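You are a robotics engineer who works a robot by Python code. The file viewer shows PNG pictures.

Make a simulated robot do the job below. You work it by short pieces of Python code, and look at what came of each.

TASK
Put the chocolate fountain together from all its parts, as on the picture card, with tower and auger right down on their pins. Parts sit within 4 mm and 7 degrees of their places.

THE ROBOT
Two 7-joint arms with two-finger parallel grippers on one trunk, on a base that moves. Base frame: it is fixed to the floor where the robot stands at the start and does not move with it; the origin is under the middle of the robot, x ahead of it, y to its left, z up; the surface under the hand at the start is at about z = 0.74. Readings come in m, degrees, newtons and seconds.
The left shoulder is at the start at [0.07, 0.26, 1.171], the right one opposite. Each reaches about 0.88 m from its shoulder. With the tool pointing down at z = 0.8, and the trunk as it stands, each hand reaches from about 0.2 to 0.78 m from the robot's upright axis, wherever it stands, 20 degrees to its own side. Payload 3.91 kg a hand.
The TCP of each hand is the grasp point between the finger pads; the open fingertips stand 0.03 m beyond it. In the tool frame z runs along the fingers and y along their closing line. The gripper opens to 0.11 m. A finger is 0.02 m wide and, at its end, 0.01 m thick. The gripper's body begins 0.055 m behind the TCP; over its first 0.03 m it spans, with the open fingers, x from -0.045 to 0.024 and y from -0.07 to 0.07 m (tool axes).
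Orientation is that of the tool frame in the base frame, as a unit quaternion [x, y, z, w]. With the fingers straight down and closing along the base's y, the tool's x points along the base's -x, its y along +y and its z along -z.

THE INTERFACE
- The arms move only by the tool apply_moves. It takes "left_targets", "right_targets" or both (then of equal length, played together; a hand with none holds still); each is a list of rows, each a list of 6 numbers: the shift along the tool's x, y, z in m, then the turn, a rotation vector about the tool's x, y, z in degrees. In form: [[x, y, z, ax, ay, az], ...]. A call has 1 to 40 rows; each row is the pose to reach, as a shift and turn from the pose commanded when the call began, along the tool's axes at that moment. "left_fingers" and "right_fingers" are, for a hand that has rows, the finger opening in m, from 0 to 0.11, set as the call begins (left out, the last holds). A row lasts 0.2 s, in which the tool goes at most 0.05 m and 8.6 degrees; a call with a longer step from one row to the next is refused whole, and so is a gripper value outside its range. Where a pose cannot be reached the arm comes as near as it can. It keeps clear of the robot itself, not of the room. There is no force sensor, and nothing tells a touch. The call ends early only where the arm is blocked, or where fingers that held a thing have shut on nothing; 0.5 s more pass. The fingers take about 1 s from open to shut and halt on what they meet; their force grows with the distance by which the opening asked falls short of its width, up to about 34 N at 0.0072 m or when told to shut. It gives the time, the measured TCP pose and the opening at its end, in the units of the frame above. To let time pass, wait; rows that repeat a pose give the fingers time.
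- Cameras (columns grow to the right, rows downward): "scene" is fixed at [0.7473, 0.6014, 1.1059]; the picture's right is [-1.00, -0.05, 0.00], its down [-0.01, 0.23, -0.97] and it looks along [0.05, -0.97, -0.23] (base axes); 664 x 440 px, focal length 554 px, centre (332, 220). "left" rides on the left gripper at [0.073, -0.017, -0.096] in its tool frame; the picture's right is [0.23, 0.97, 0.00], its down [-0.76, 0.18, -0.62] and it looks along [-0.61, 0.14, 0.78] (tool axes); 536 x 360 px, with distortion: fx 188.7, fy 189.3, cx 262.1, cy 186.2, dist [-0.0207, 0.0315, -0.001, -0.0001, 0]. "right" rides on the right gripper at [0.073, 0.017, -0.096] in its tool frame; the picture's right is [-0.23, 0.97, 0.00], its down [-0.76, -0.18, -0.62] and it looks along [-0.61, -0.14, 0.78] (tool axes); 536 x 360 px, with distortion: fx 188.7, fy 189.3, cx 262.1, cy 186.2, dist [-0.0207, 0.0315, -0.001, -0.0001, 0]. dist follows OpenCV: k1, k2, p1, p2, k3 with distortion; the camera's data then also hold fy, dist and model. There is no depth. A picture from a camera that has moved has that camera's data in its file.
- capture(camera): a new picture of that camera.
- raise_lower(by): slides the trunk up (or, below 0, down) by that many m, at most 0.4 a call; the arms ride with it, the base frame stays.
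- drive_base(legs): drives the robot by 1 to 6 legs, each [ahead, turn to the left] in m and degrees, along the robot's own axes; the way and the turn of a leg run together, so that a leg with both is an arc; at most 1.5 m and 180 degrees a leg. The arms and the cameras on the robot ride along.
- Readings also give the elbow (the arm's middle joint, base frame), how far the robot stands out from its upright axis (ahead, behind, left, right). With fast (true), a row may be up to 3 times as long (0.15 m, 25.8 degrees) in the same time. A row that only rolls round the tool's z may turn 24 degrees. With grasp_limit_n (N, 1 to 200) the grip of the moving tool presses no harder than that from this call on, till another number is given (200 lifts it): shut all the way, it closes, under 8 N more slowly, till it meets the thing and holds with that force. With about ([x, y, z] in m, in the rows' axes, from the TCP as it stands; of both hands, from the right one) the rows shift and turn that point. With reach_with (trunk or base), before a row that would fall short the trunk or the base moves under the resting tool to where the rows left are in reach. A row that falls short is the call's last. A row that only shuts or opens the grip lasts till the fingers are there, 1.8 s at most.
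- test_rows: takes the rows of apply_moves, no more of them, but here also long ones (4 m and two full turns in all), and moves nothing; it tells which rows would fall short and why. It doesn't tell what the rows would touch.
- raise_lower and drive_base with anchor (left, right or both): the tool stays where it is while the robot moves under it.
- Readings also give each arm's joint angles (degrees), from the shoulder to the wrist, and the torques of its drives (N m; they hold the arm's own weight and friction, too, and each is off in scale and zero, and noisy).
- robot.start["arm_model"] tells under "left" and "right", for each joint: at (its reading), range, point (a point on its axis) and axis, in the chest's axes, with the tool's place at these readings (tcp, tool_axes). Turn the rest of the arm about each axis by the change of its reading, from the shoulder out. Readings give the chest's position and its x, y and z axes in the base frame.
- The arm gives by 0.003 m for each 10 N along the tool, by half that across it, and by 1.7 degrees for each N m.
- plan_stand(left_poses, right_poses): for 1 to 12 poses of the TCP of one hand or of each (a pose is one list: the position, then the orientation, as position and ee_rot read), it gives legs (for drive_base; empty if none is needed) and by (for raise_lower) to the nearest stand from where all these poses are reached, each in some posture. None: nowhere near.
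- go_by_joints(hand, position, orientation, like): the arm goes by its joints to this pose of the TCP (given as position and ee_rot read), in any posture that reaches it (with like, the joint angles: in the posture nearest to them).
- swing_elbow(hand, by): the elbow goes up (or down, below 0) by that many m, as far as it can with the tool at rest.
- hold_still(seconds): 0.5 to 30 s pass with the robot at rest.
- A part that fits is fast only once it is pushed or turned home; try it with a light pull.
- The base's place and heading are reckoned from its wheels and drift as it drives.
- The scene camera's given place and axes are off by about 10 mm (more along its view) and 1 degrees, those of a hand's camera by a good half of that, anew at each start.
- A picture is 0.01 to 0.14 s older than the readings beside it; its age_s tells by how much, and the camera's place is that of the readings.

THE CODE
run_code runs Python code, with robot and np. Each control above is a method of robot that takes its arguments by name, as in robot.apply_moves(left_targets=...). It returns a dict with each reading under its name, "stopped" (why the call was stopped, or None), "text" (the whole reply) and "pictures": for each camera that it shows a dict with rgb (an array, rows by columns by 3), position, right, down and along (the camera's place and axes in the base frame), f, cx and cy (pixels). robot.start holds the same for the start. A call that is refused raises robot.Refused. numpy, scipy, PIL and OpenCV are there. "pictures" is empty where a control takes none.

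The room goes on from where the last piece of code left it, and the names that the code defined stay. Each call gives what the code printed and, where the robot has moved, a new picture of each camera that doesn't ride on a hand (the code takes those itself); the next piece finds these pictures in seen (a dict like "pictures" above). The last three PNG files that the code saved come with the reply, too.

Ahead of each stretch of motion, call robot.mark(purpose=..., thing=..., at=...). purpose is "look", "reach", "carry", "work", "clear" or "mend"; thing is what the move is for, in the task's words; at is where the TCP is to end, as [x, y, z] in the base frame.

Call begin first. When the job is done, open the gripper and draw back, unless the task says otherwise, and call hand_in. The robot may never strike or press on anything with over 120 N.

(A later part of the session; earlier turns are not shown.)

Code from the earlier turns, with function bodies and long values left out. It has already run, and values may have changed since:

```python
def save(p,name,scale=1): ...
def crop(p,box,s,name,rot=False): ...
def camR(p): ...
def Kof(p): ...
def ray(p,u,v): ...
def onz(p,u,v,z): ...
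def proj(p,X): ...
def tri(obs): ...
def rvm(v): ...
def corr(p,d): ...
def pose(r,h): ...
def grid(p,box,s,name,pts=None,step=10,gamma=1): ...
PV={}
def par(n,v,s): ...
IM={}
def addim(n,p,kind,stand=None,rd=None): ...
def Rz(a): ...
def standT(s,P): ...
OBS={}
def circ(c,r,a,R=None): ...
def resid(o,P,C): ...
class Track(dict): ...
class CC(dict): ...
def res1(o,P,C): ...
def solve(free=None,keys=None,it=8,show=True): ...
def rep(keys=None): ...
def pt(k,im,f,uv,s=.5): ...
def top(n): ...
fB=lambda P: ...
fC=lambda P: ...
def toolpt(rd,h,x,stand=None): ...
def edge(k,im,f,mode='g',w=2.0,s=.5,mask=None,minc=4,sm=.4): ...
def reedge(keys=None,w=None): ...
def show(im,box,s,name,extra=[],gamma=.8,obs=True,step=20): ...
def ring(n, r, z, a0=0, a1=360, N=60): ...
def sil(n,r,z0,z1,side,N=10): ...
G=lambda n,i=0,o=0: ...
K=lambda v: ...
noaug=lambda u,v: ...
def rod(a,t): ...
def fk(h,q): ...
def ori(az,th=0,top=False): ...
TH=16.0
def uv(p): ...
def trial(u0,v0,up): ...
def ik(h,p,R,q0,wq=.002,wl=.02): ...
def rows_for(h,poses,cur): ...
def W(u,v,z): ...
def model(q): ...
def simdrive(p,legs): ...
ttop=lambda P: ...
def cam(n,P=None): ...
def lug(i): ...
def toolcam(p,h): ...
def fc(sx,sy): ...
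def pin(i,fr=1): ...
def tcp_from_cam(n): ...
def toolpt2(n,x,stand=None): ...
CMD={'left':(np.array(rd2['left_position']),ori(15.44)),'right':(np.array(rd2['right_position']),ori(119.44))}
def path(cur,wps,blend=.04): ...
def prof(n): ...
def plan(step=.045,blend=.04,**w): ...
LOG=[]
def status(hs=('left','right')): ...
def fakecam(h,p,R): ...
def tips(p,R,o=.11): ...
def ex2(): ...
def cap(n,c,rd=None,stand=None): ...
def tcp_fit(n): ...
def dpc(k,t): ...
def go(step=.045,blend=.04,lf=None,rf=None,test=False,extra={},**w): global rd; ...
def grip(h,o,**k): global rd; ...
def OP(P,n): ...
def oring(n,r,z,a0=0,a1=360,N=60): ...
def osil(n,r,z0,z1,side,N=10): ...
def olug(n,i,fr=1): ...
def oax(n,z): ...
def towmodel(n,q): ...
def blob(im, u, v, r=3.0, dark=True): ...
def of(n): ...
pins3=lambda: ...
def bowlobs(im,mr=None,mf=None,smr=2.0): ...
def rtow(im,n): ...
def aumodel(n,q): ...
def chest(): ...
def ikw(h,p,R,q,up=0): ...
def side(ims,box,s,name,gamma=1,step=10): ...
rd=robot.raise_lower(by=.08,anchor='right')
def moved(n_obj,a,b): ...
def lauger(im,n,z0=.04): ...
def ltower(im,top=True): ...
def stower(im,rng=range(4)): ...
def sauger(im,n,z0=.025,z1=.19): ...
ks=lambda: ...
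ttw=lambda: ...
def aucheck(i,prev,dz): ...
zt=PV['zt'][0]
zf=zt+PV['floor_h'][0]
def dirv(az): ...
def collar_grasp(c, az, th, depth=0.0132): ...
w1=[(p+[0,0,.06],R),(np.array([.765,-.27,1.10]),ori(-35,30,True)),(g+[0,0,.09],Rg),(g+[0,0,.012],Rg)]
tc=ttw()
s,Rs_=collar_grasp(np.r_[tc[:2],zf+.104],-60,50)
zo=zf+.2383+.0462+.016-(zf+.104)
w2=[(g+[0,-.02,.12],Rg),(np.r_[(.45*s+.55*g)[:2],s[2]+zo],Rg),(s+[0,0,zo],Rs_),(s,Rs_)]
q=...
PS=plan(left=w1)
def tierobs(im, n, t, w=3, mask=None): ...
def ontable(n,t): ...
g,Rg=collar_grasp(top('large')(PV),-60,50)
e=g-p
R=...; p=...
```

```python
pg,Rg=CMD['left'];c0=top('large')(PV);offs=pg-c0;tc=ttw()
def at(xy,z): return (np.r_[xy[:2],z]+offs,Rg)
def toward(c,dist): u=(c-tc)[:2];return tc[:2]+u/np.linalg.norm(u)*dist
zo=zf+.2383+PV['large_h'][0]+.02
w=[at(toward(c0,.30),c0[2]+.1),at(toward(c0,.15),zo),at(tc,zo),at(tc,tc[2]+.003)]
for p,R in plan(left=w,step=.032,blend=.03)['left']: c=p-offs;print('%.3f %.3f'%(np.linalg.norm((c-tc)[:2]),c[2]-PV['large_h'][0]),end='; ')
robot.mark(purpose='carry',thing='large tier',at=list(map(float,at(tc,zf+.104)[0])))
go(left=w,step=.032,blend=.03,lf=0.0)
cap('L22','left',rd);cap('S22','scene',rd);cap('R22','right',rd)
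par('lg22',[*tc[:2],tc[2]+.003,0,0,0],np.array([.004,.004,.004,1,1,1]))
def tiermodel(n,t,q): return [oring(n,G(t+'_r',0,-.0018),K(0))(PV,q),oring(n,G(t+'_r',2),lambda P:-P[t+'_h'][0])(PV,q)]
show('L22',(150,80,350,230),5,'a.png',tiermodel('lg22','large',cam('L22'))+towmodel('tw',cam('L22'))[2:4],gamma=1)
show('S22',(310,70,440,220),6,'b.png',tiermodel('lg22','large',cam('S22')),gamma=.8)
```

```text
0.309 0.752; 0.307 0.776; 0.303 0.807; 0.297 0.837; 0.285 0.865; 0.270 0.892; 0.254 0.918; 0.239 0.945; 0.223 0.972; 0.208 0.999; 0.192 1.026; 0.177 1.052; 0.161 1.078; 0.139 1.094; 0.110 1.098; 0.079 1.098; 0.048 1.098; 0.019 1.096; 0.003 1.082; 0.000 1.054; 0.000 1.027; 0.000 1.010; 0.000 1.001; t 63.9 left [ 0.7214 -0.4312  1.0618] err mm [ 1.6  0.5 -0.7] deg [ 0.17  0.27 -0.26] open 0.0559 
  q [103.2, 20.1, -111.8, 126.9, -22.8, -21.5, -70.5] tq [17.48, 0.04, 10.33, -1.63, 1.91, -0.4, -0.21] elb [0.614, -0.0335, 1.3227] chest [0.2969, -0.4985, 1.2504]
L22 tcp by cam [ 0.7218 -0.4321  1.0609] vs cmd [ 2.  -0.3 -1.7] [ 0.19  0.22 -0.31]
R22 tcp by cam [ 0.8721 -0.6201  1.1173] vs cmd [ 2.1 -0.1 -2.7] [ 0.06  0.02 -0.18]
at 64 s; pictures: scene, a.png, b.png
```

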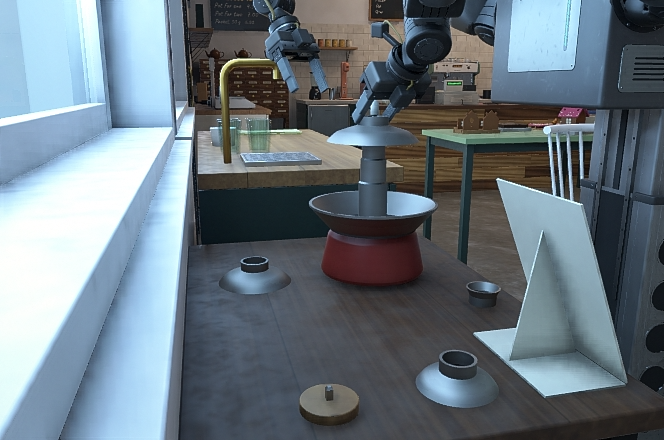

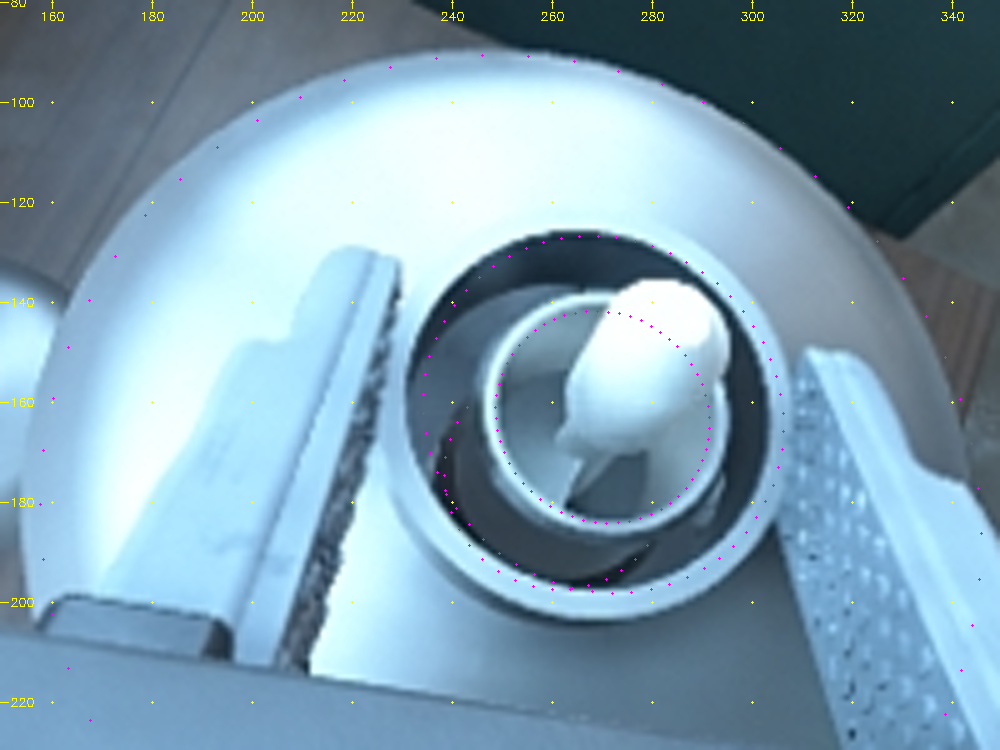

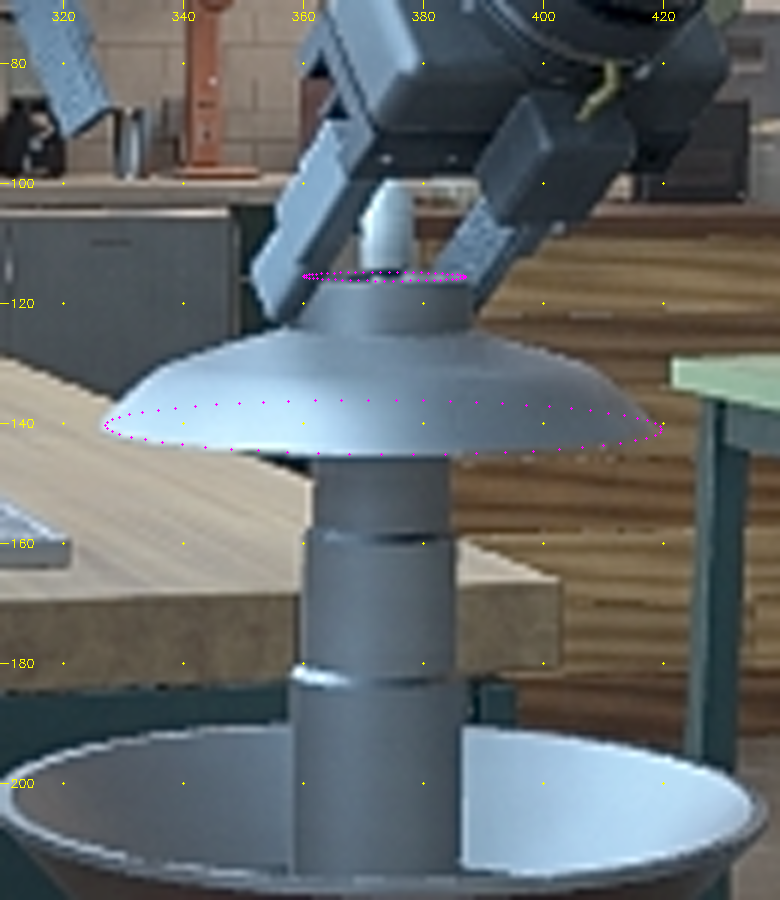

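```python
par('tow_rt',.0168,.001)
def tiercheck(i,n,t,mask=None,mt=None,ring_=True):
    L_,S_='L%d'%i,'S%d'%i
    tierobs(L_,n,t,4,mt)
    if ring_: edge('tt',L_,oring('tw',G('tow_rt'),G('tow_z',3)),'r',2.5,sm=1.0,mask=mask,s=.4)
    edge('sk',S_,oring(n,G(t+'_r',2),lambda P:-P[t+'_h'][0],-80,80,50),'g',2,minc=4)
    for k in range(2):
        solve(free=[n,'n_'+L_,'tow_rt'],keys=of([L_,S_]),show=k==1)
        if k==0: reedge(of([L_,S_]),1.5)
    rep(of([L_,S_]))
    z=PV[n][2]-PV['tw'][2];e=PV[n][:3]-oax('tw',K(z))(PV);print('collar top over floor',z,'offset mm',e*1e3)
    return e
e=tiercheck(22,'lg22','large',lambda u,v:u<264 or v>166,lambda u,v:not(275<u<298 and v<150))
show('L22',(150,80,350,230),5,'a.png',gamma=1)
```

```text
n_L22 [-0.0004  0.0007  0.0003  0.0037 -0.0285  0.0067] +- [0.0002 0.0003 0.0004 0.0941 0.0938 0.0997]
lg22 [ 0.7289 -0.4444  1.0469  0.1968 -0.0083 -0.    ] +- [0.0001 0.0002 0.0003 0.1854 0.1824 1.    ]
tow_rt [0.0167] +- [0.0001]
L22:ci n=62 mean 0.03 rms 0.14
L22:cb n=12 mean 0.26 rms 0.70
L22:sk n=30 mean -0.15 rms 0.19
L22:tt n=41 mean -0.00 rms 0.06
S22:sk n=47 mean 0.04 rms 0.38
collar top over floor 0.206934976608098 offset mm [1.9097 1.6866 0.0004]
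at 64 s; pictures: a.png
```

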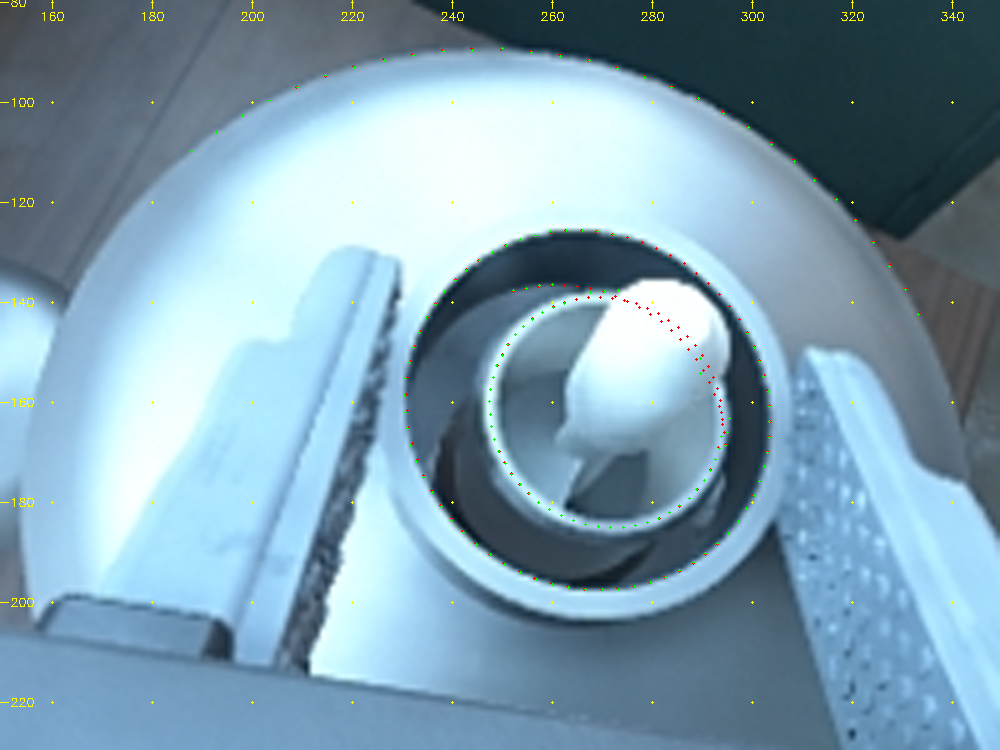

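```python
p,R=CMD['left'];e[2]=0
go(left=[(p-e+[0,0,-.015],R),(p-e+[0,0,-.053],R)],step=.018,blend=.005,lf=0.0)
cap('L23','left',rd);cap('S23','scene',rd)
par('lg23',PV['lg22']+np.r_[-e[:2],-.053,0,0,0],np.array([.004,.004,.004,.5,.5,1]))
kp=proj(cam('L23'),ttw())[0];print(kp)
e=tiercheck(23,'lg23','large',lambda u,v:u<kp[0]-14 or v>kp[1]+8,lambda u,v:u<245 or v>188)
show('L23',(150,50,380,230),5,'a.png',gamma=1)
```

```text
t 65.5 left [ 0.7168 -0.4333  1.0089] err mm [-1.1  0.1 -0.6] deg [ 0.17  0.27 -0.26] open 0.0559 
  q [95.1, 19.6, -114.2, 124.8, -19.4, -25.7, -78.6] tq [17.77, 0.56, 10.43, -0.1, 1.97, -0.25, -0.2] elb [0.619, -0.0366, 1.2702] chest [0.2975, -0.4976, 1.249]
L23 tcp by cam [ 0.718  -0.4347  1.0084] vs cmd [ 0.  -1.2 -1.2] [ 0.04  0.33 -0.21]
[287.6171 125.3508]
no edge L23:cb
tow_rt [0.0167] +- [0.0001]
n_L23 [-0.0009  0.0004  0.0002  0.0021 -0.0329  0.0001] +- [0.0002 0.0002 0.0005 0.0958 0.0958 0.0996]
lg23 [ 0.7257 -0.4469  0.9942  0.0742  0.0528  0.    ] +- [0.0002 0.0003 0.0003 0.1906 0.1812 1.    ]
L23:ci n=38 mean 0.05 rms 0.23
L23:sk n=20 mean -0.04 rms 0.32
L23:tt n=40 mean -0.00 rms 0.34
S23:sk n=49 mean 0.03 rms 0.38
collar top over floor 0.1542183553771943 offset mm [-1.2132 -0.8466  0.0003]
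at 65 s; pictures: scene, a.png
```

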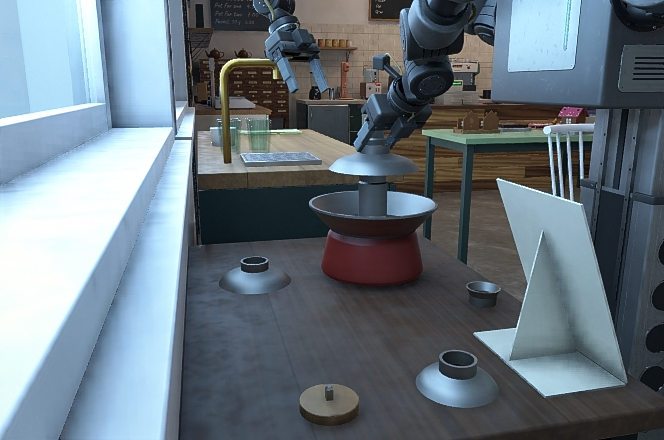

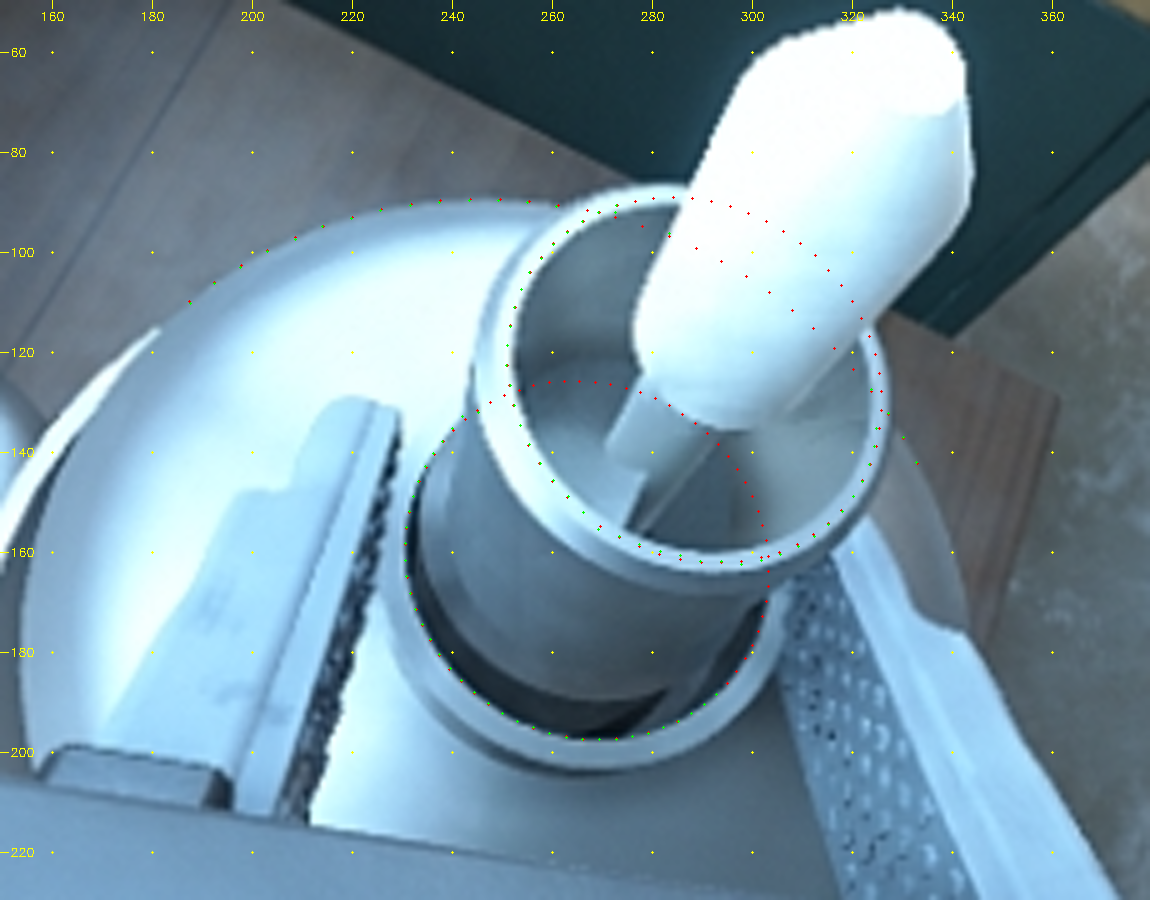

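```python
p,R=CMD['left'];e=np.array([-.0009,-.0006,0])
go(left=[(p-e+[0,0,-.006],R),(p-e+[0,0,-.052],R)],step=.012,blend=.002,lf=0.0)
cap('L24','left',rd);cap('S24','scene',rd);cap('R24','right',rd)
par('lg24',PV['lg23']+np.r_[-e[:2],-.051,0,0,0],np.array([.002,.002,.004,.5,.5,1]))
e=tiercheck(24,'lg24','large',None,lambda u,v:(u<245 and v>165) or v>188,ring_=False)
show('L24',(120,0,420,230),4,'a.png',gamma=1);show('S24',(310,90,440,230),6,'b.png',gamma=.8)
```

```text
t 67.1 left [ 0.7188 -0.4331  0.9565] err mm [-0.  -0.3 -1. ] deg [ 0.17  0.27 -0.26] open 0.0559 
  q [87.9, 19.6, -116.8, 120.6, -14.5, -26.9, -87.4] tq [17.19, 0.18, 10.29, 0.69, 2.19, -0.07, -0.3] elb [0.6218, -0.0322, 1.2216] chest [0.2975, -0.4975, 1.249]
L24 tcp by cam [ 0.7198 -0.4347  0.958 ] vs cmd [ 0.9 -1.9  0.4] [ 0.02  0.27 -0.25]
R24 tcp by cam [ 0.8722 -0.6201  1.1171] vs cmd [ 2.2 -0.1 -2.9] [ 0.05  0.03 -0.18]
no edge L24:cb
n_L24 [-0.0007 -0.0006  0.0005 -0.0377 -0.0032 -0.0171] +- [0.0006 0.0007 0.0005 0.0971 0.098  0.0998]
lg24 [ 0.727  -0.4438  0.9451 -0.8328 -0.3087  0.    ] +- [0.0006 0.0008 0.0004 0.3036 0.2576 1.    ]
L24:ci n=16 mean 0.01 rms 0.42
L24:sk n=10 mean 0.15 rms 0.25
S24:sk n=50 mean 0.05 rms 0.30
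collar top over floor 0.10515207753721778 offset mm [0.1937 2.1822 0.0002]
at 67 s; pictures: scene, a.png, b.png
```

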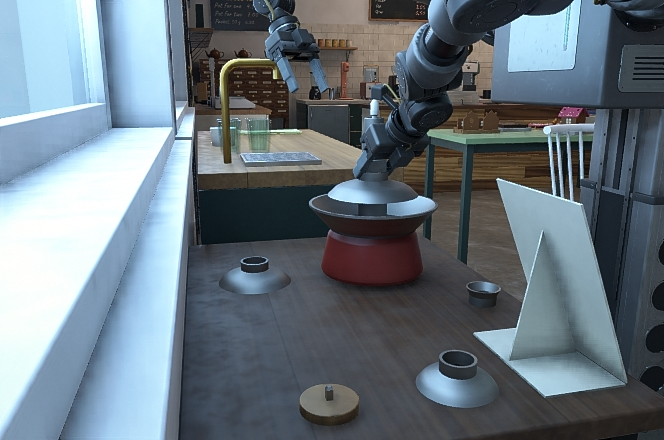

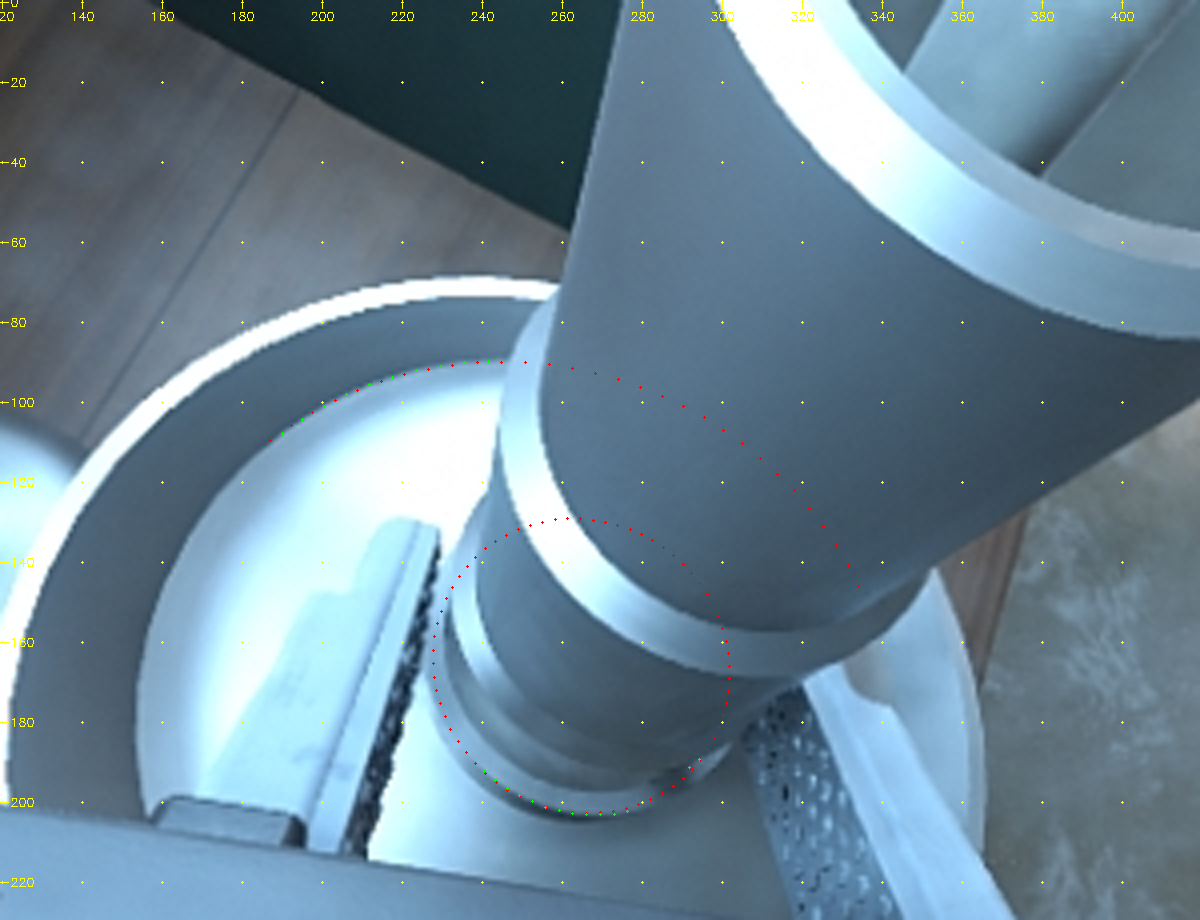

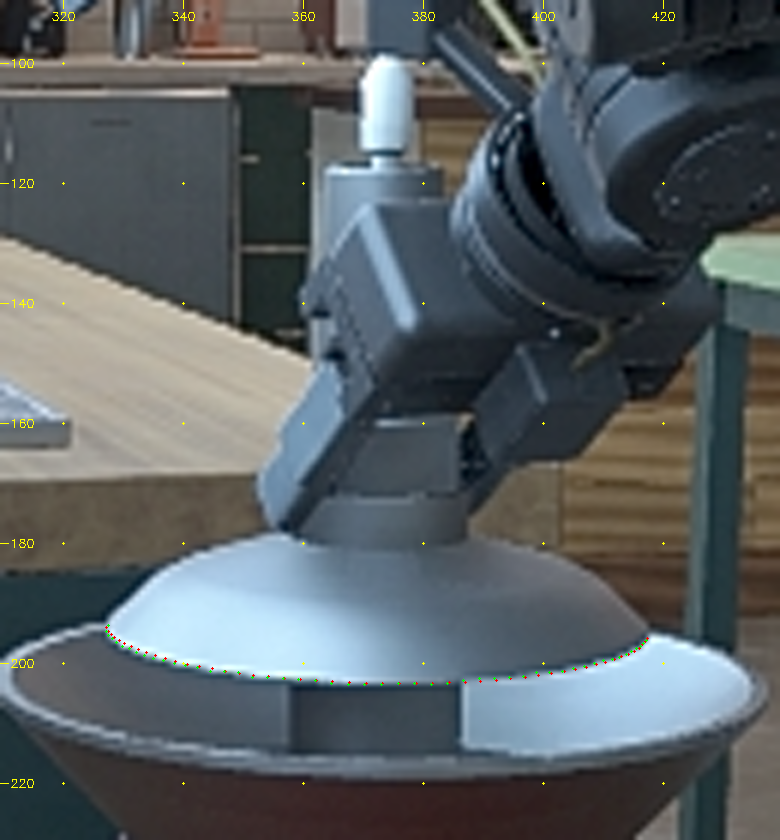

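```python
for k in of(['L24','S24']): del OBS[k]
X,e_=tri([(cam('S0'),192,140),(cam('R5'),116,131),(cam('R2'),124,221)]);print('sill',X,uv(X),e_)
X2,e_=tri([(cam('R5'),84,56),(cam('R2'),93,178)]);print('sill2',X2,uv(X2),e_)
def boxpts(x,y,z,d=.008):
    g=[np.linspace(a,b,max(2,int((b-a)/d)+1)) for a,b in(x,y,z)];return np.stack(np.meshgrid(*g),-1).reshape(-1,3)
def handpts(o,h='left'):
    s=-1 if h=='left' else 1
    P=[boxpts((-.01,.01),(o/2,o/2+.01),(0,.03),.005),boxpts((-.01,.01),(-o/2-.01,-o/2),(0,.03),.005),boxpts((-.011,.011),(o/2,o/2+.016),(-.055,0.005)),boxpts((-.011,.011),(-o/2-.016,-o/2),(-.055,0.005)),
       boxpts((-.024,.024),(-.062,.062),(-.1,-.055)),boxpts((-.045,-.024),(-.018,.018),(-.095,-.056)),boxpts((.066,.1),(s*.02-.018,s*.02+.018),(-.132,-.096))]
    for z in np.arange(-.23,-.1,.015): P.append(circ([0,0,z],.047 if z<-.15 else .036,np.arange(0,360,20.)))
    return np.vstack(P)
FP=[(.125,0.13,.144),(.11,.115,.13),(.102,0,.115),(.029,.1,.205),(.088,.157,.165),(.07,.165,.179),(.05,.179,.186),(.025,.2,.231),(.022,.23,.27),(.019,.27,.305),(.009,.3,.339)]
def dcyl(X,c,r,z0,z1):
    a=np.linalg.norm(X[:,:2]-c,axis=1)-r;b=np.maximum(zt+z0-X[:,2],X[:,2]-zt-z1)
    return np.where((a<0)&(b<0),np.maximum(a,b),np.hypot(np.maximum(a,0),np.maximum(b,0))).min()
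from scipy.spatial import cKDTree
cA=PV['cardA'];cB=np.r_[PV['cardB'],cA[2]];dn=np.r_[-.1*dirv(TH)[:2],zt-cA[2]]
CARD=cKDTree(np.array([cA+(cB-cA)*a+dn*b for a in np.linspace(0,1,30) for b in np.linspace(0,1,30)]))
def clear(w,o,held=None,**k):
    pr,Rr=CMD['right'];RT=cKDTree(handpts(.08,'right')@Rr.T+pr);q=np.array(rd['left_joint angles'])
    for p,R in plan(left=w,**k)['left']:
        X=handpts(o)
        if held is not None: X=np.vstack([X,held])
        X=X@R.T+p;u=X@dirv(TH)
        print(np.round(p,3),'fount %.3f card %.3f right %.3f umax %.3f zmin %.3f'%(min(dcyl(X,PV['bowl'],*f) for f in FP),CARD.query(X)[0].min(),RT.query(X)[0].min(),u.max(),X[:,2].min()))
p,R=CMD['left'];g,Rg=collar_grasp(top('mid')(PV),-60,50)
w=[(p-.065*dirv(-60)+[0.008,0.004,.025],R),(np.array([.83,-.30,.985]),R),(g+[0,0,.1],Rg),(g+[0,0.001,.002],Rg)]
clear(w,.08,blend=.03);go(test=True,left=w,blend=.03);
```

```text
sill [ 1.0706 -0.4672  0.9931] [ 0.9003 -0.7442] [array([5.7, 2.5]), array([-0.1, 11. ]), array([-8.5, -4. ])]
sill2 [ 1.1055 -0.5307  0.9704] [ 0.9164 -0.8149] [array([0., 0.]), array([-0., -0.])]
[ 0.713 -0.418  0.964] fount 0.009 card 0.132 right 0.227 umax 0.627 zmin 0.937
[ 0.703 -0.388  0.976] fount 0.020 card 0.122 right 0.255 umax 0.626 zmin 0.949
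[ 0.718 -0.36   0.983] fount 0.024 card 0.121 right 0.265 umax 0.648 zmin 0.956
[ 0.757 -0.339  0.984] fount 0.032 card 0.138 right 0.266 umax 0.691 zmin 0.957
[ 0.796 -0.318  0.984] fount 0.046 card 0.163 right 0.262 umax 0.734 zmin 0.957
[ 0.832 -0.307  0.979] fount 0.058 card 0.189 right 0.260 umax 0.772 zmin 0.952
[ 0.865 -0.32   0.957] fount 0.048 card 0.206 right 0.253 umax 0.800 zmin 0.930
[ 0.896 -0.338  0.932] fount 0.034 card 0.223 right 0.239 umax 0.825 zmin 0.905
[ 0.926 -0.356  0.907] fount 0.040 card 0.246 right 0.229 umax 0.849 zmin 0.880
[ 0.941 -0.365  0.872] fount 0.042 card 0.257 right 0.235 umax 0.861 zmin 0.845
[ 0.942 -0.365  0.835] fount 0.041 card 0.256 right 0.252 umax 0.862 zmin 0.808
[ 0.942 -0.364  0.81 ] fount 0.041 card 0.259 right 0.265 umax 0.862 zmin 0.783
[ 0.942 -0.364  0.797] fount 0.041 card 0.261 right 0.273 umax 0.862 zmin 0.770
13 rows: every row is in reach
at 67 s; pictures: scene
```

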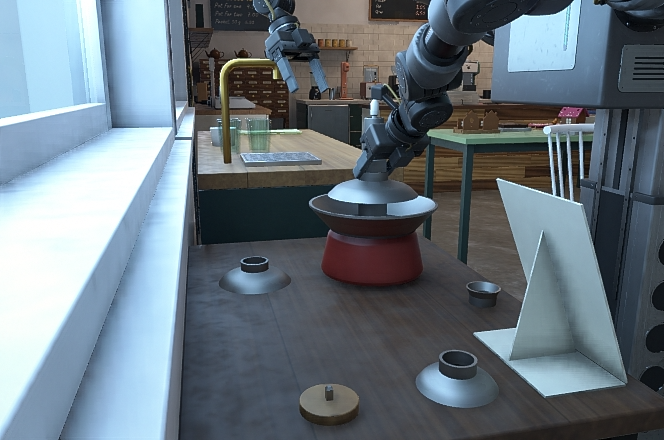

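```python
w[0]=(p-.072*dirv(-60)+[0.004,0.002,.025],R)
robot.mark(purpose='clear',thing='large tier',at=list(map(float,w[0][0])))
grip('left',.08)
robot.mark(purpose='reach',thing='middle tier',at=list(map(float,g)))
go(left=w,blend=.03,step=.04)
cap('L25','left',rd);cap('S25','scene',rd)
def pickfit(i,n,t,az,th):
    L_='L%d'%i;ontable(n,t)
    edge('ridge',L_,oring(n,G(t+'_r'),K(0)),'r',4,sm=1.8,minc=2);solve(free=['n_'+L_],keys=of([L_]),show=False);del OBS[L_+':ridge']
    tierobs(L_,n,t,2)
    solve(show=False,it=2);reedge(of([L_]),1.5);solve(show=['n_'+L_,'wall','col_h',t+'_r',t],it=3);rep(of([L_]))
    p,R=tcp_fit(L_);g,Rg=collar_grasp(top(t)(PV),az,th);e=g-p;print('to go',e*1e3,Rg.T@e*1e3)
    show(L_,(150,80,350,230),5,'a.png',gamma=1);return e
e=pickfit(25,'md0','mid',-60,50)
def seated(S_,n,t,z):
    par(n,[*oax('tw',K(z))(PV),0,0,0],np.array([.002,.0005,.004,2,2,1]))
    edge('sk'+n,S_,oring(n,G(t+'_r',2),lambda P:-P[t+'_h'][0],-80,80,50),'g',2,minc=4)
    solve(free=[n],keys=[S_+':sk'+n]);print('collar top over floor',PV[n][2]-PV['tw'][2])
    o=OBS.pop(S_+':sk'+n);return o
seated('S25','lg','large',.103)
show('S25',(210,90,440,300),4,'b.png',tiermodel('lg','large',cam('S25')),gamma=.8)
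```

```text
t 67.9 left [ 0.7191 -0.4332  0.9564] err mm [ 0.3 -0.4 -1.1] deg [ 0.19  0.5  -0.35] open 0.0798 
  q [87.9, 19.6, -116.8, 120.5, -14.5, -26.8, -87.4] tq [16.35, -0.03, 9.19, 0.4, 1.79, -0.13, -0.24] elb [0.6211, -0.0338, 1.2215] chest [0.2973, -0.4976, 1.249]
t 71.3 left [ 0.9416 -0.3646  0.796 ] err mm [-0.4 -0.3 -1. ] deg [ 0.19  0.5  -0.35] open 0.0798 
  q [68.7, 1.9, -118.5, 41.9, -7.0, 25.3, -104.8] tq [21.37, -1.36, 6.36, -2.05, 1.83, 0.05, -0.31] elb [0.6351, -0.1479, 1.1005] chest [0.2971, -0.4991, 1.2531]
L25 tcp by cam [ 0.9416 -0.3644  0.7946] vs cmd [-0.3 -0.1 -2.4] [ 0.13  0.29 -0.2 ]
mid [ 0.9498 -0.3789] +- [0.0003 0.0004]
mid_r [0.024  0.0256 0.068 ] +- [0.0001 0.0002 0.0003]
wall [0.0019] +- [0.0001]
col_h [0.0179] +- [0.0002]
n_L25 [ 0.0001 -0.0004 -0.0003  0.0202  0.0236 -0.0025] +- [0.0004 0.0004 0.0005 0.0937 0.0913 0.0997]
L25:ci n=72 mean -0.04 rms 0.11
L25:cb n=24 mean -0.03 rms 0.09
L25:sk n=30 mean 0.02 rms 0.15
to go [ 0.1809 -0.6851 -0.0994] [0.3634 0.1859 0.5877]
lg [ 0.7275 -0.4461  0.9415  0.0475  0.186   0.    ] +- [0.0012 0.0005 0.0009 0.7951 0.5549 1.    ]
collar top over floor 0.10153291659919195
at 71 s; pictures: scene, a.png, b.png
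```

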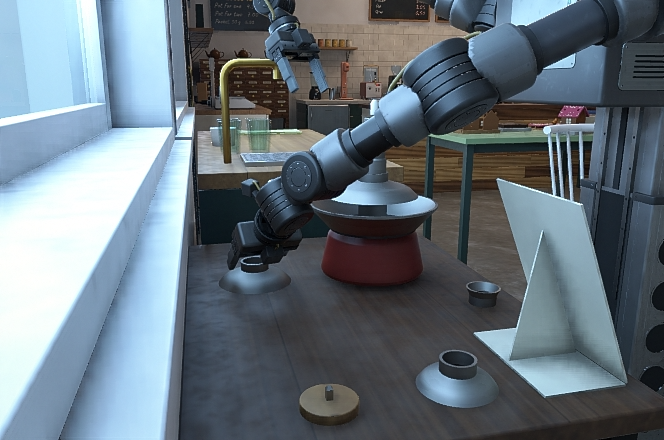

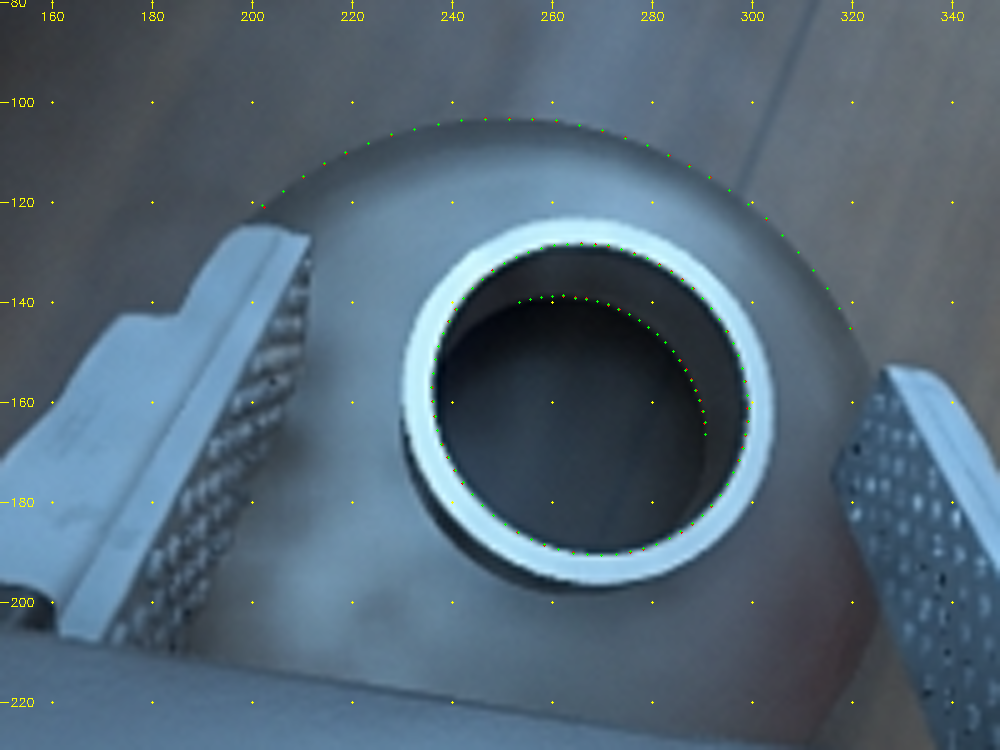

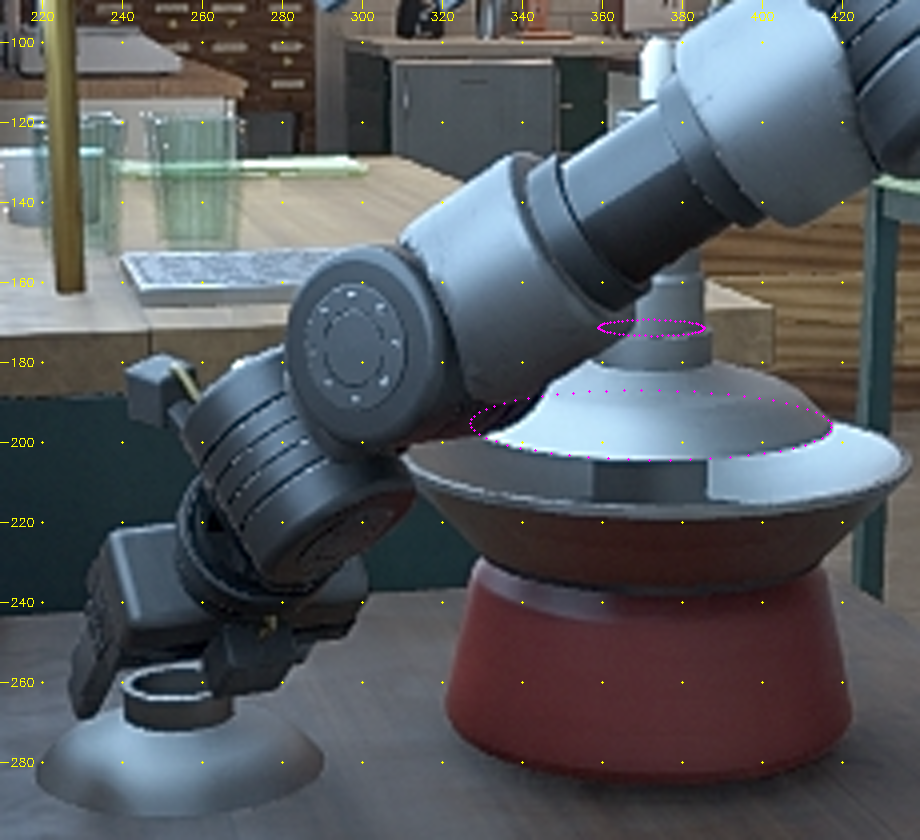

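```python
grip('left',0.0)
assert .047<rd['left_opening']<.053
pg,Rg=CMD['left'];c0=top('mid')(PV);tc=ttw();offs=np.array([.7185,-.433,0])-np.r_[tc[:2],-.0156];print(offs,pg-c0)
zo=zf+.2383+PV['mid_h'][0]+.02
w=[(pg+[-.003,0,.165],Rg),at(toward(c0,.125),zo),at(tc,zo),at(tc,tc[2]+.001)]
for p,R in plan(left=w,step=.032,blend=.03)['left']: c=p-offs;print('%.3f %.3f'%(np.linalg.norm((c-tc)[:2]),c[2]-PV['mid_h'][0]),end='; ')
robot.mark(purpose='carry',thing='middle tier',at=list(map(float,at(tc,zf+.147)[0])))
go(left=w,step=.032,blend=.03,lf=0.0)
cap('L26','left',rd);cap('S26','scene',rd)
par('md26',[*tc[:2],tc[2]+.001,0,0,0],np.array([.004,.004,.004,1,1,1]))
e=tiercheck(26,'md26','mid',lambda u,v:u<260 or v>168,lambda u,v:not(268<u<298 and v<156))
show('L26',(150,80,350,230),5,'a.png',gamma=1);show('S26',(310,70,440,220),5,'b.png',gamma=.8)
```

```text
t 72.6 left [ 0.9418 -0.3651  0.7971] err mm [-0.2 -0.8  0.1] deg [ 0.22  0.24 -0.13] open 0.0499 
  q [68.8, 2.0, -118.5, 42.1, -7.0, 25.1, -104.8] tq [21.24, -1.42, 5.82, -2.58, 1.34, -0.15, -0.19] elb [0.6351, -0.1479, 1.1005] chest [0.297, -0.4991, 1.2531]
[-0.0084  0.0132  0.0156] [-0.0078  0.0146  0.0159]
0.234 0.753; 0.233 0.778; 0.233 0.810; 0.232 0.842; 0.231 0.874; 0.227 0.905; 0.215 0.934; 0.200 0.962; 0.184 0.990; 0.169 1.018; 0.153 1.046; 0.138 1.074; 0.117 1.093; 0.088 1.098; 0.056 1.098; 0.025 1.098; 0.005 1.086; 0.000 1.058; 0.000 1.031; 0.000 1.013; 0.000 1.004; t 77.3 left [ 0.7178 -0.4317  1.0607] err mm [-0.7  1.3 -0.2] deg [ 0.08  0.32 -0.3 ] open 0.0499 
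  q [101.4, 20.5, -109.4, 127.2, -25.4, -22.1, -70.6] tq [16.31, 0.49, 9.7, -1.8, 1.97, -0.35, -0.32] elb [0.6159, -0.0331, 1.3136] chest [0.2985, -0.4969, 1.2508]
L26 tcp by cam [ 0.7191 -0.4337  1.0611] vs cmd [ 0.6 -0.7  0.2] [ 0.18  0.13 -0.25]
tow_rt [0.0168] +- [0.0001]
n_L26 [-0.0009  0.001   0.0009 -0.0241 -0.0334  0.0005] +- [0.0003 0.0003 0.0005 0.0949 0.0948 0.0998]
md26 [ 0.7276 -0.4477  1.0445 -0.345  -0.2067  0.    ] +- [0.0001 0.0002 0.0003 0.2215 0.227  1.    ]
L26:ci n=54 mean 0.09 rms 0.26
L26:cb n=8 mean 0.08 rms 1.03
L26:sk n=30 mean -0.00 rms 0.23
L26:tt n=39 mean 0.00 rms 0.10
S26:sk n=50 mean 0.12 rms 0.51
collar top over floor 0.204514892934604 offset mm [ 0.7135 -1.5143  0.0004]
at 77 s; pictures: scene, a.png, b.png
```

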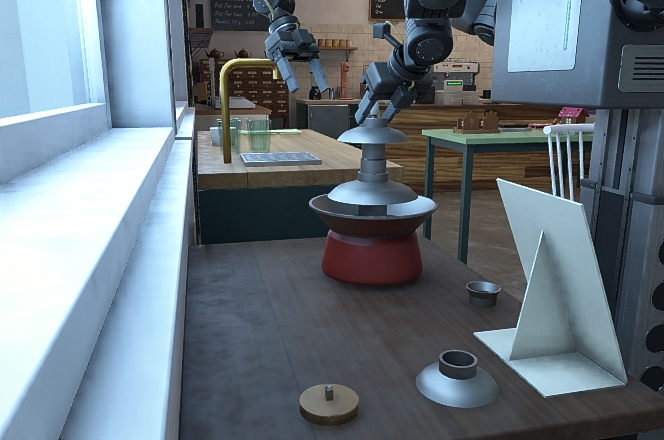

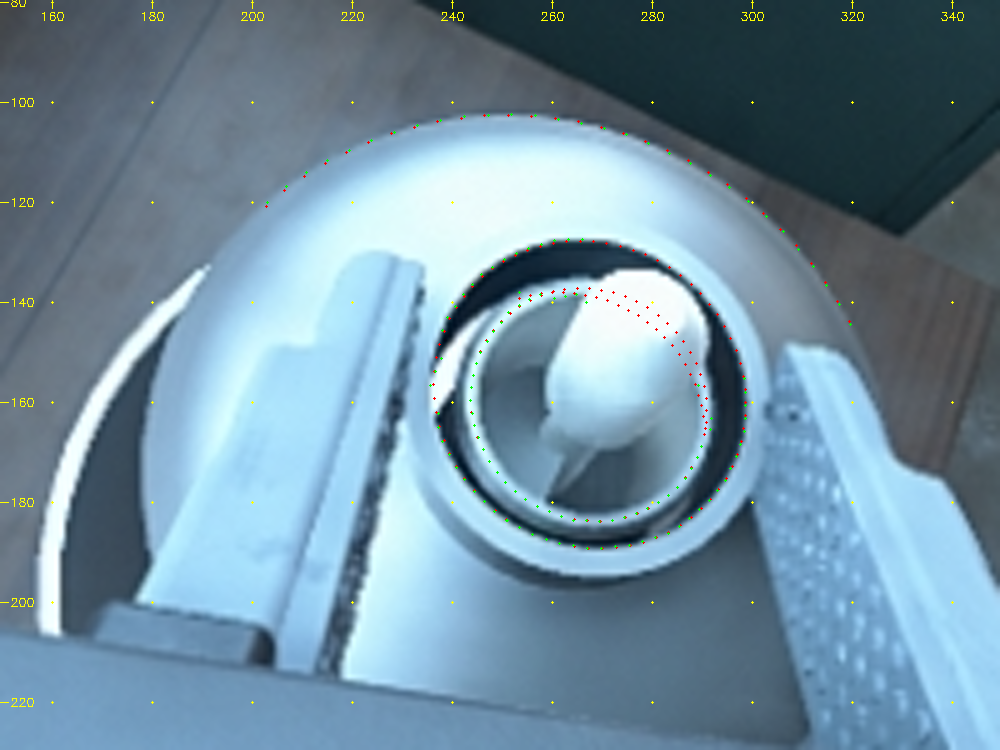

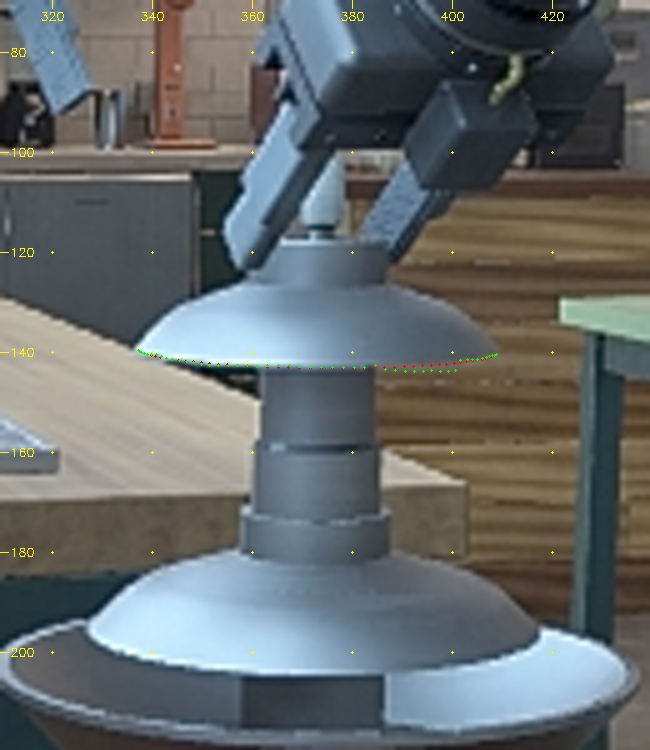

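```python
p,R=CMD['left'];d=np.array([-.0002,.0013,0])
go(left=[(p+d+[0,0,-.008],R),(p+d+[0,0,-.0585],R)],step=.012,blend=.002,lf=0.0)
cap('L27','left',rd);cap('S27','scene',rd)
seated('S27','md','mid',.147)
side(['L26','L27'],(170,60,350,220),3,'a.png',1,20)
show('S27',(310,90,440,220),6,'b.png',tiermodel('md','mid',cam('S27')),gamma=.8)
FP+=[(.068,.206,.214),(.052,.214,.226),(.035,.226,.233),(.026,.23,.249)]
p,R=CMD['left'];g,Rg=collar_grasp(top('small')(PV),-80,40)
w=[(p-.072*dirv(-60)+[0.004,0.002,.025],R),(np.array([.665,-.11,.96]),ori(-78,42,True)),(g+[0,0,.07],Rg),(g+[0,0.001,.002],Rg)]
clear(w,.075,blend=.03);go(test=True,left=w,blend=.03)
q=np.array(rd['left_joint angles'])
for p_,R_ in w: q=ikw('left',p_,R_,q)
```

```text
t 79.0 left [ 0.7179 -0.431   1.0034] err mm [-0.4  0.7  1. ] deg [ 0.29  0.26 -0.17] open 0.0499 
  q [92.3, 20.8, -111.5, 124.5, -21.8, -26.0, -80.3] tq [16.05, -0.65, 9.34, 0.46, 1.84, -0.15, -0.31] elb [0.617, -0.0277, 1.2527] chest [0.2983, -0.4966, 1.2508]
L27 tcp by cam [ 0.7184 -0.4323  1.0013] vs cmd [ 0.1 -0.6 -1.1] [ 0.12  0.23 -0.15]
md [ 0.7266 -0.4461  0.9868  0.7337  0.2624 -0.    ] +- [0.0011 0.0005 0.0007 0.8541 0.6217 1.    ]
collar top over floor 0.1467706260166486
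[ 0.711 -0.417  1.008] fount 0.010 card 0.165 right 0.215 umax 0.623 zmin 0.981
[ 0.697 -0.388  1.019] fount 0.027 card 0.152 right 0.239 umax 0.617 zmin 0.992
[ 0.685 -0.349  1.022] fount 0.048 card 0.133 right 0.273 umax 0.617 zmin 0.994
[ 0.681 -0.307  1.012] fount 0.066 card 0.106 right 0.310 umax 0.627 zmin 0.984
[ 0.678 -0.266  1.001] fount 0.095 card 0.084 right 0.348 umax 0.637 zmin 0.973
[ 0.674 -0.224  0.99 ] fount 0.117 card 0.056 right 0.386 umax 0.647 zmin 0.961
[ 0.671 -0.182  0.979] fount 0.141 card 0.047 right 0.426 umax 0.656 zmin 0.950
[ 0.668 -0.141  0.968] fount 0.173 card 0.054 right 0.463 umax 0.668 zmin 0.939
[ 0.661 -0.103  0.951] fount 0.204 card 0.058 right 0.497 umax 0.675 zmin 0.922
[ 0.651 -0.072  0.924] fount 0.233 card 0.055 right 0.529 umax 0.675 zmin 0.894
[ 0.64  -0.042  0.895] fount 0.262 card 0.055 right 0.562 umax 0.673 zmin 0.866
[ 0.63  -0.015  0.864] fount 0.290 card 0.058 right 0.592 umax 0.672 zmin 0.835
[ 0.627 -0.007  0.831] fount 0.303 card 0.071 right 0.607 umax 0.671 zmin 0.802
[ 0.627 -0.006  0.806] fount 0.309 card 0.081 right 0.613 umax 0.671 zmin 0.777
[ 0.627 -0.006  0.794] fount 0.313 card 0.086 right 0.616 umax 0.671 zmin 0.765
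15 rows: every row is in reach
left [ 0.686 -0.367  1.027] [ 78.  35. -86. 133. -44. -23. -82.] e 0.002 m 11 elb [0.554 0.044 1.185] wr [ 0.615 -0.241  1.149]
left [ 0.665 -0.11   0.96 ] [  80.   63.  -94.  109.  -50.   22. -134.] e 0.000 m 34 elb [0.402 0.136 1.215] wr [0.638 0.014 1.101]
left [ 0.627 -0.007  0.862] [  78.   64. -109.   91.  -45.   32. -156.] e 0.001 m 16 elb [0.386 0.139 1.201] wr [0.606 0.112 1.008]
left [ 0.627 -0.006  0.794] [  72.   59. -116.   82.  -34.   34. -157.] e 0.001 m 15 elb [0.413 0.125 1.171] wr [0.606 0.113 0.94 ]
at 79 s; pictures: scene, a.png, b.png
```

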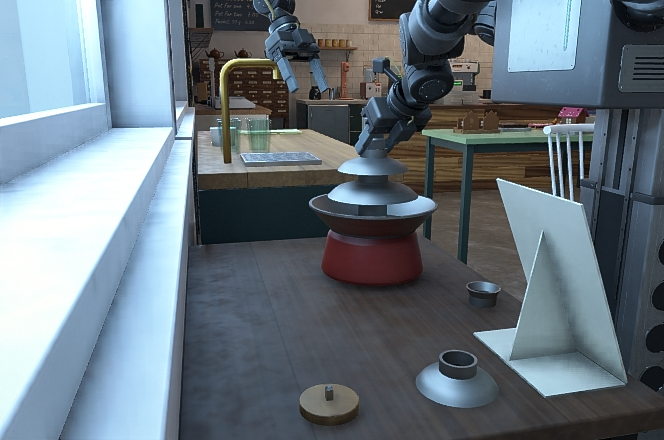

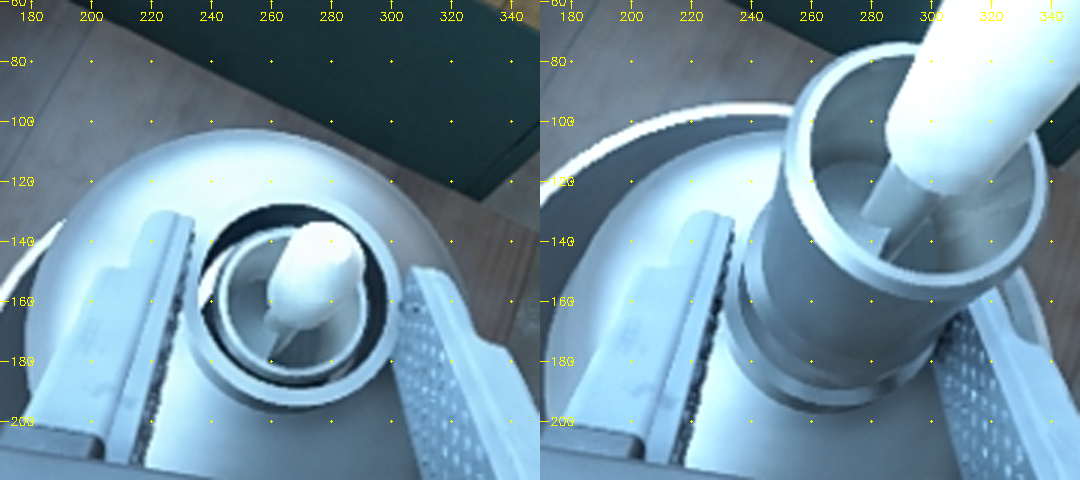

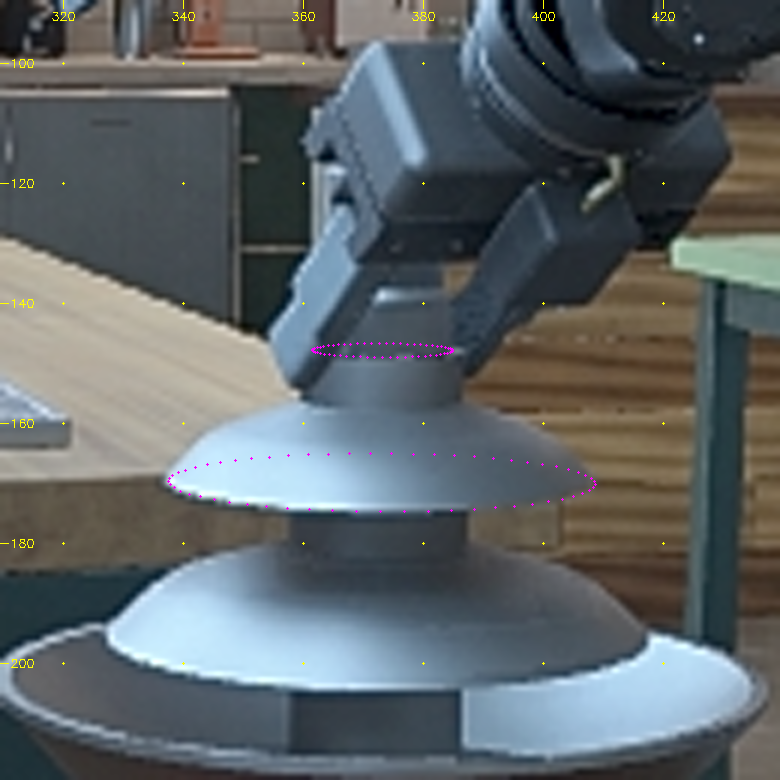

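```python
X,e_=tri([(cam('L0'),410,68),(cam('L2'),479,95)]);print(X,uv(X),e_)
pts=np.array([[0.606,0.113,0.94],[0.413,0.125,1.171],[.6,.17,.9]])
show('L14',(0,0,536,360),2,'a.png',[pts],gamma=.8,step=40,obs=False)
show('L15',(0,0,536,360),2,'b.png',[pts],gamma=.8,step=40,obs=False)
```

```text
[0.4025 0.7577 0.1182] [0.5958 0.6174] [array([0.1, 0.8]), array([ 0.3, -0.8])]
at 79 s; pictures: a.png, b.png
```

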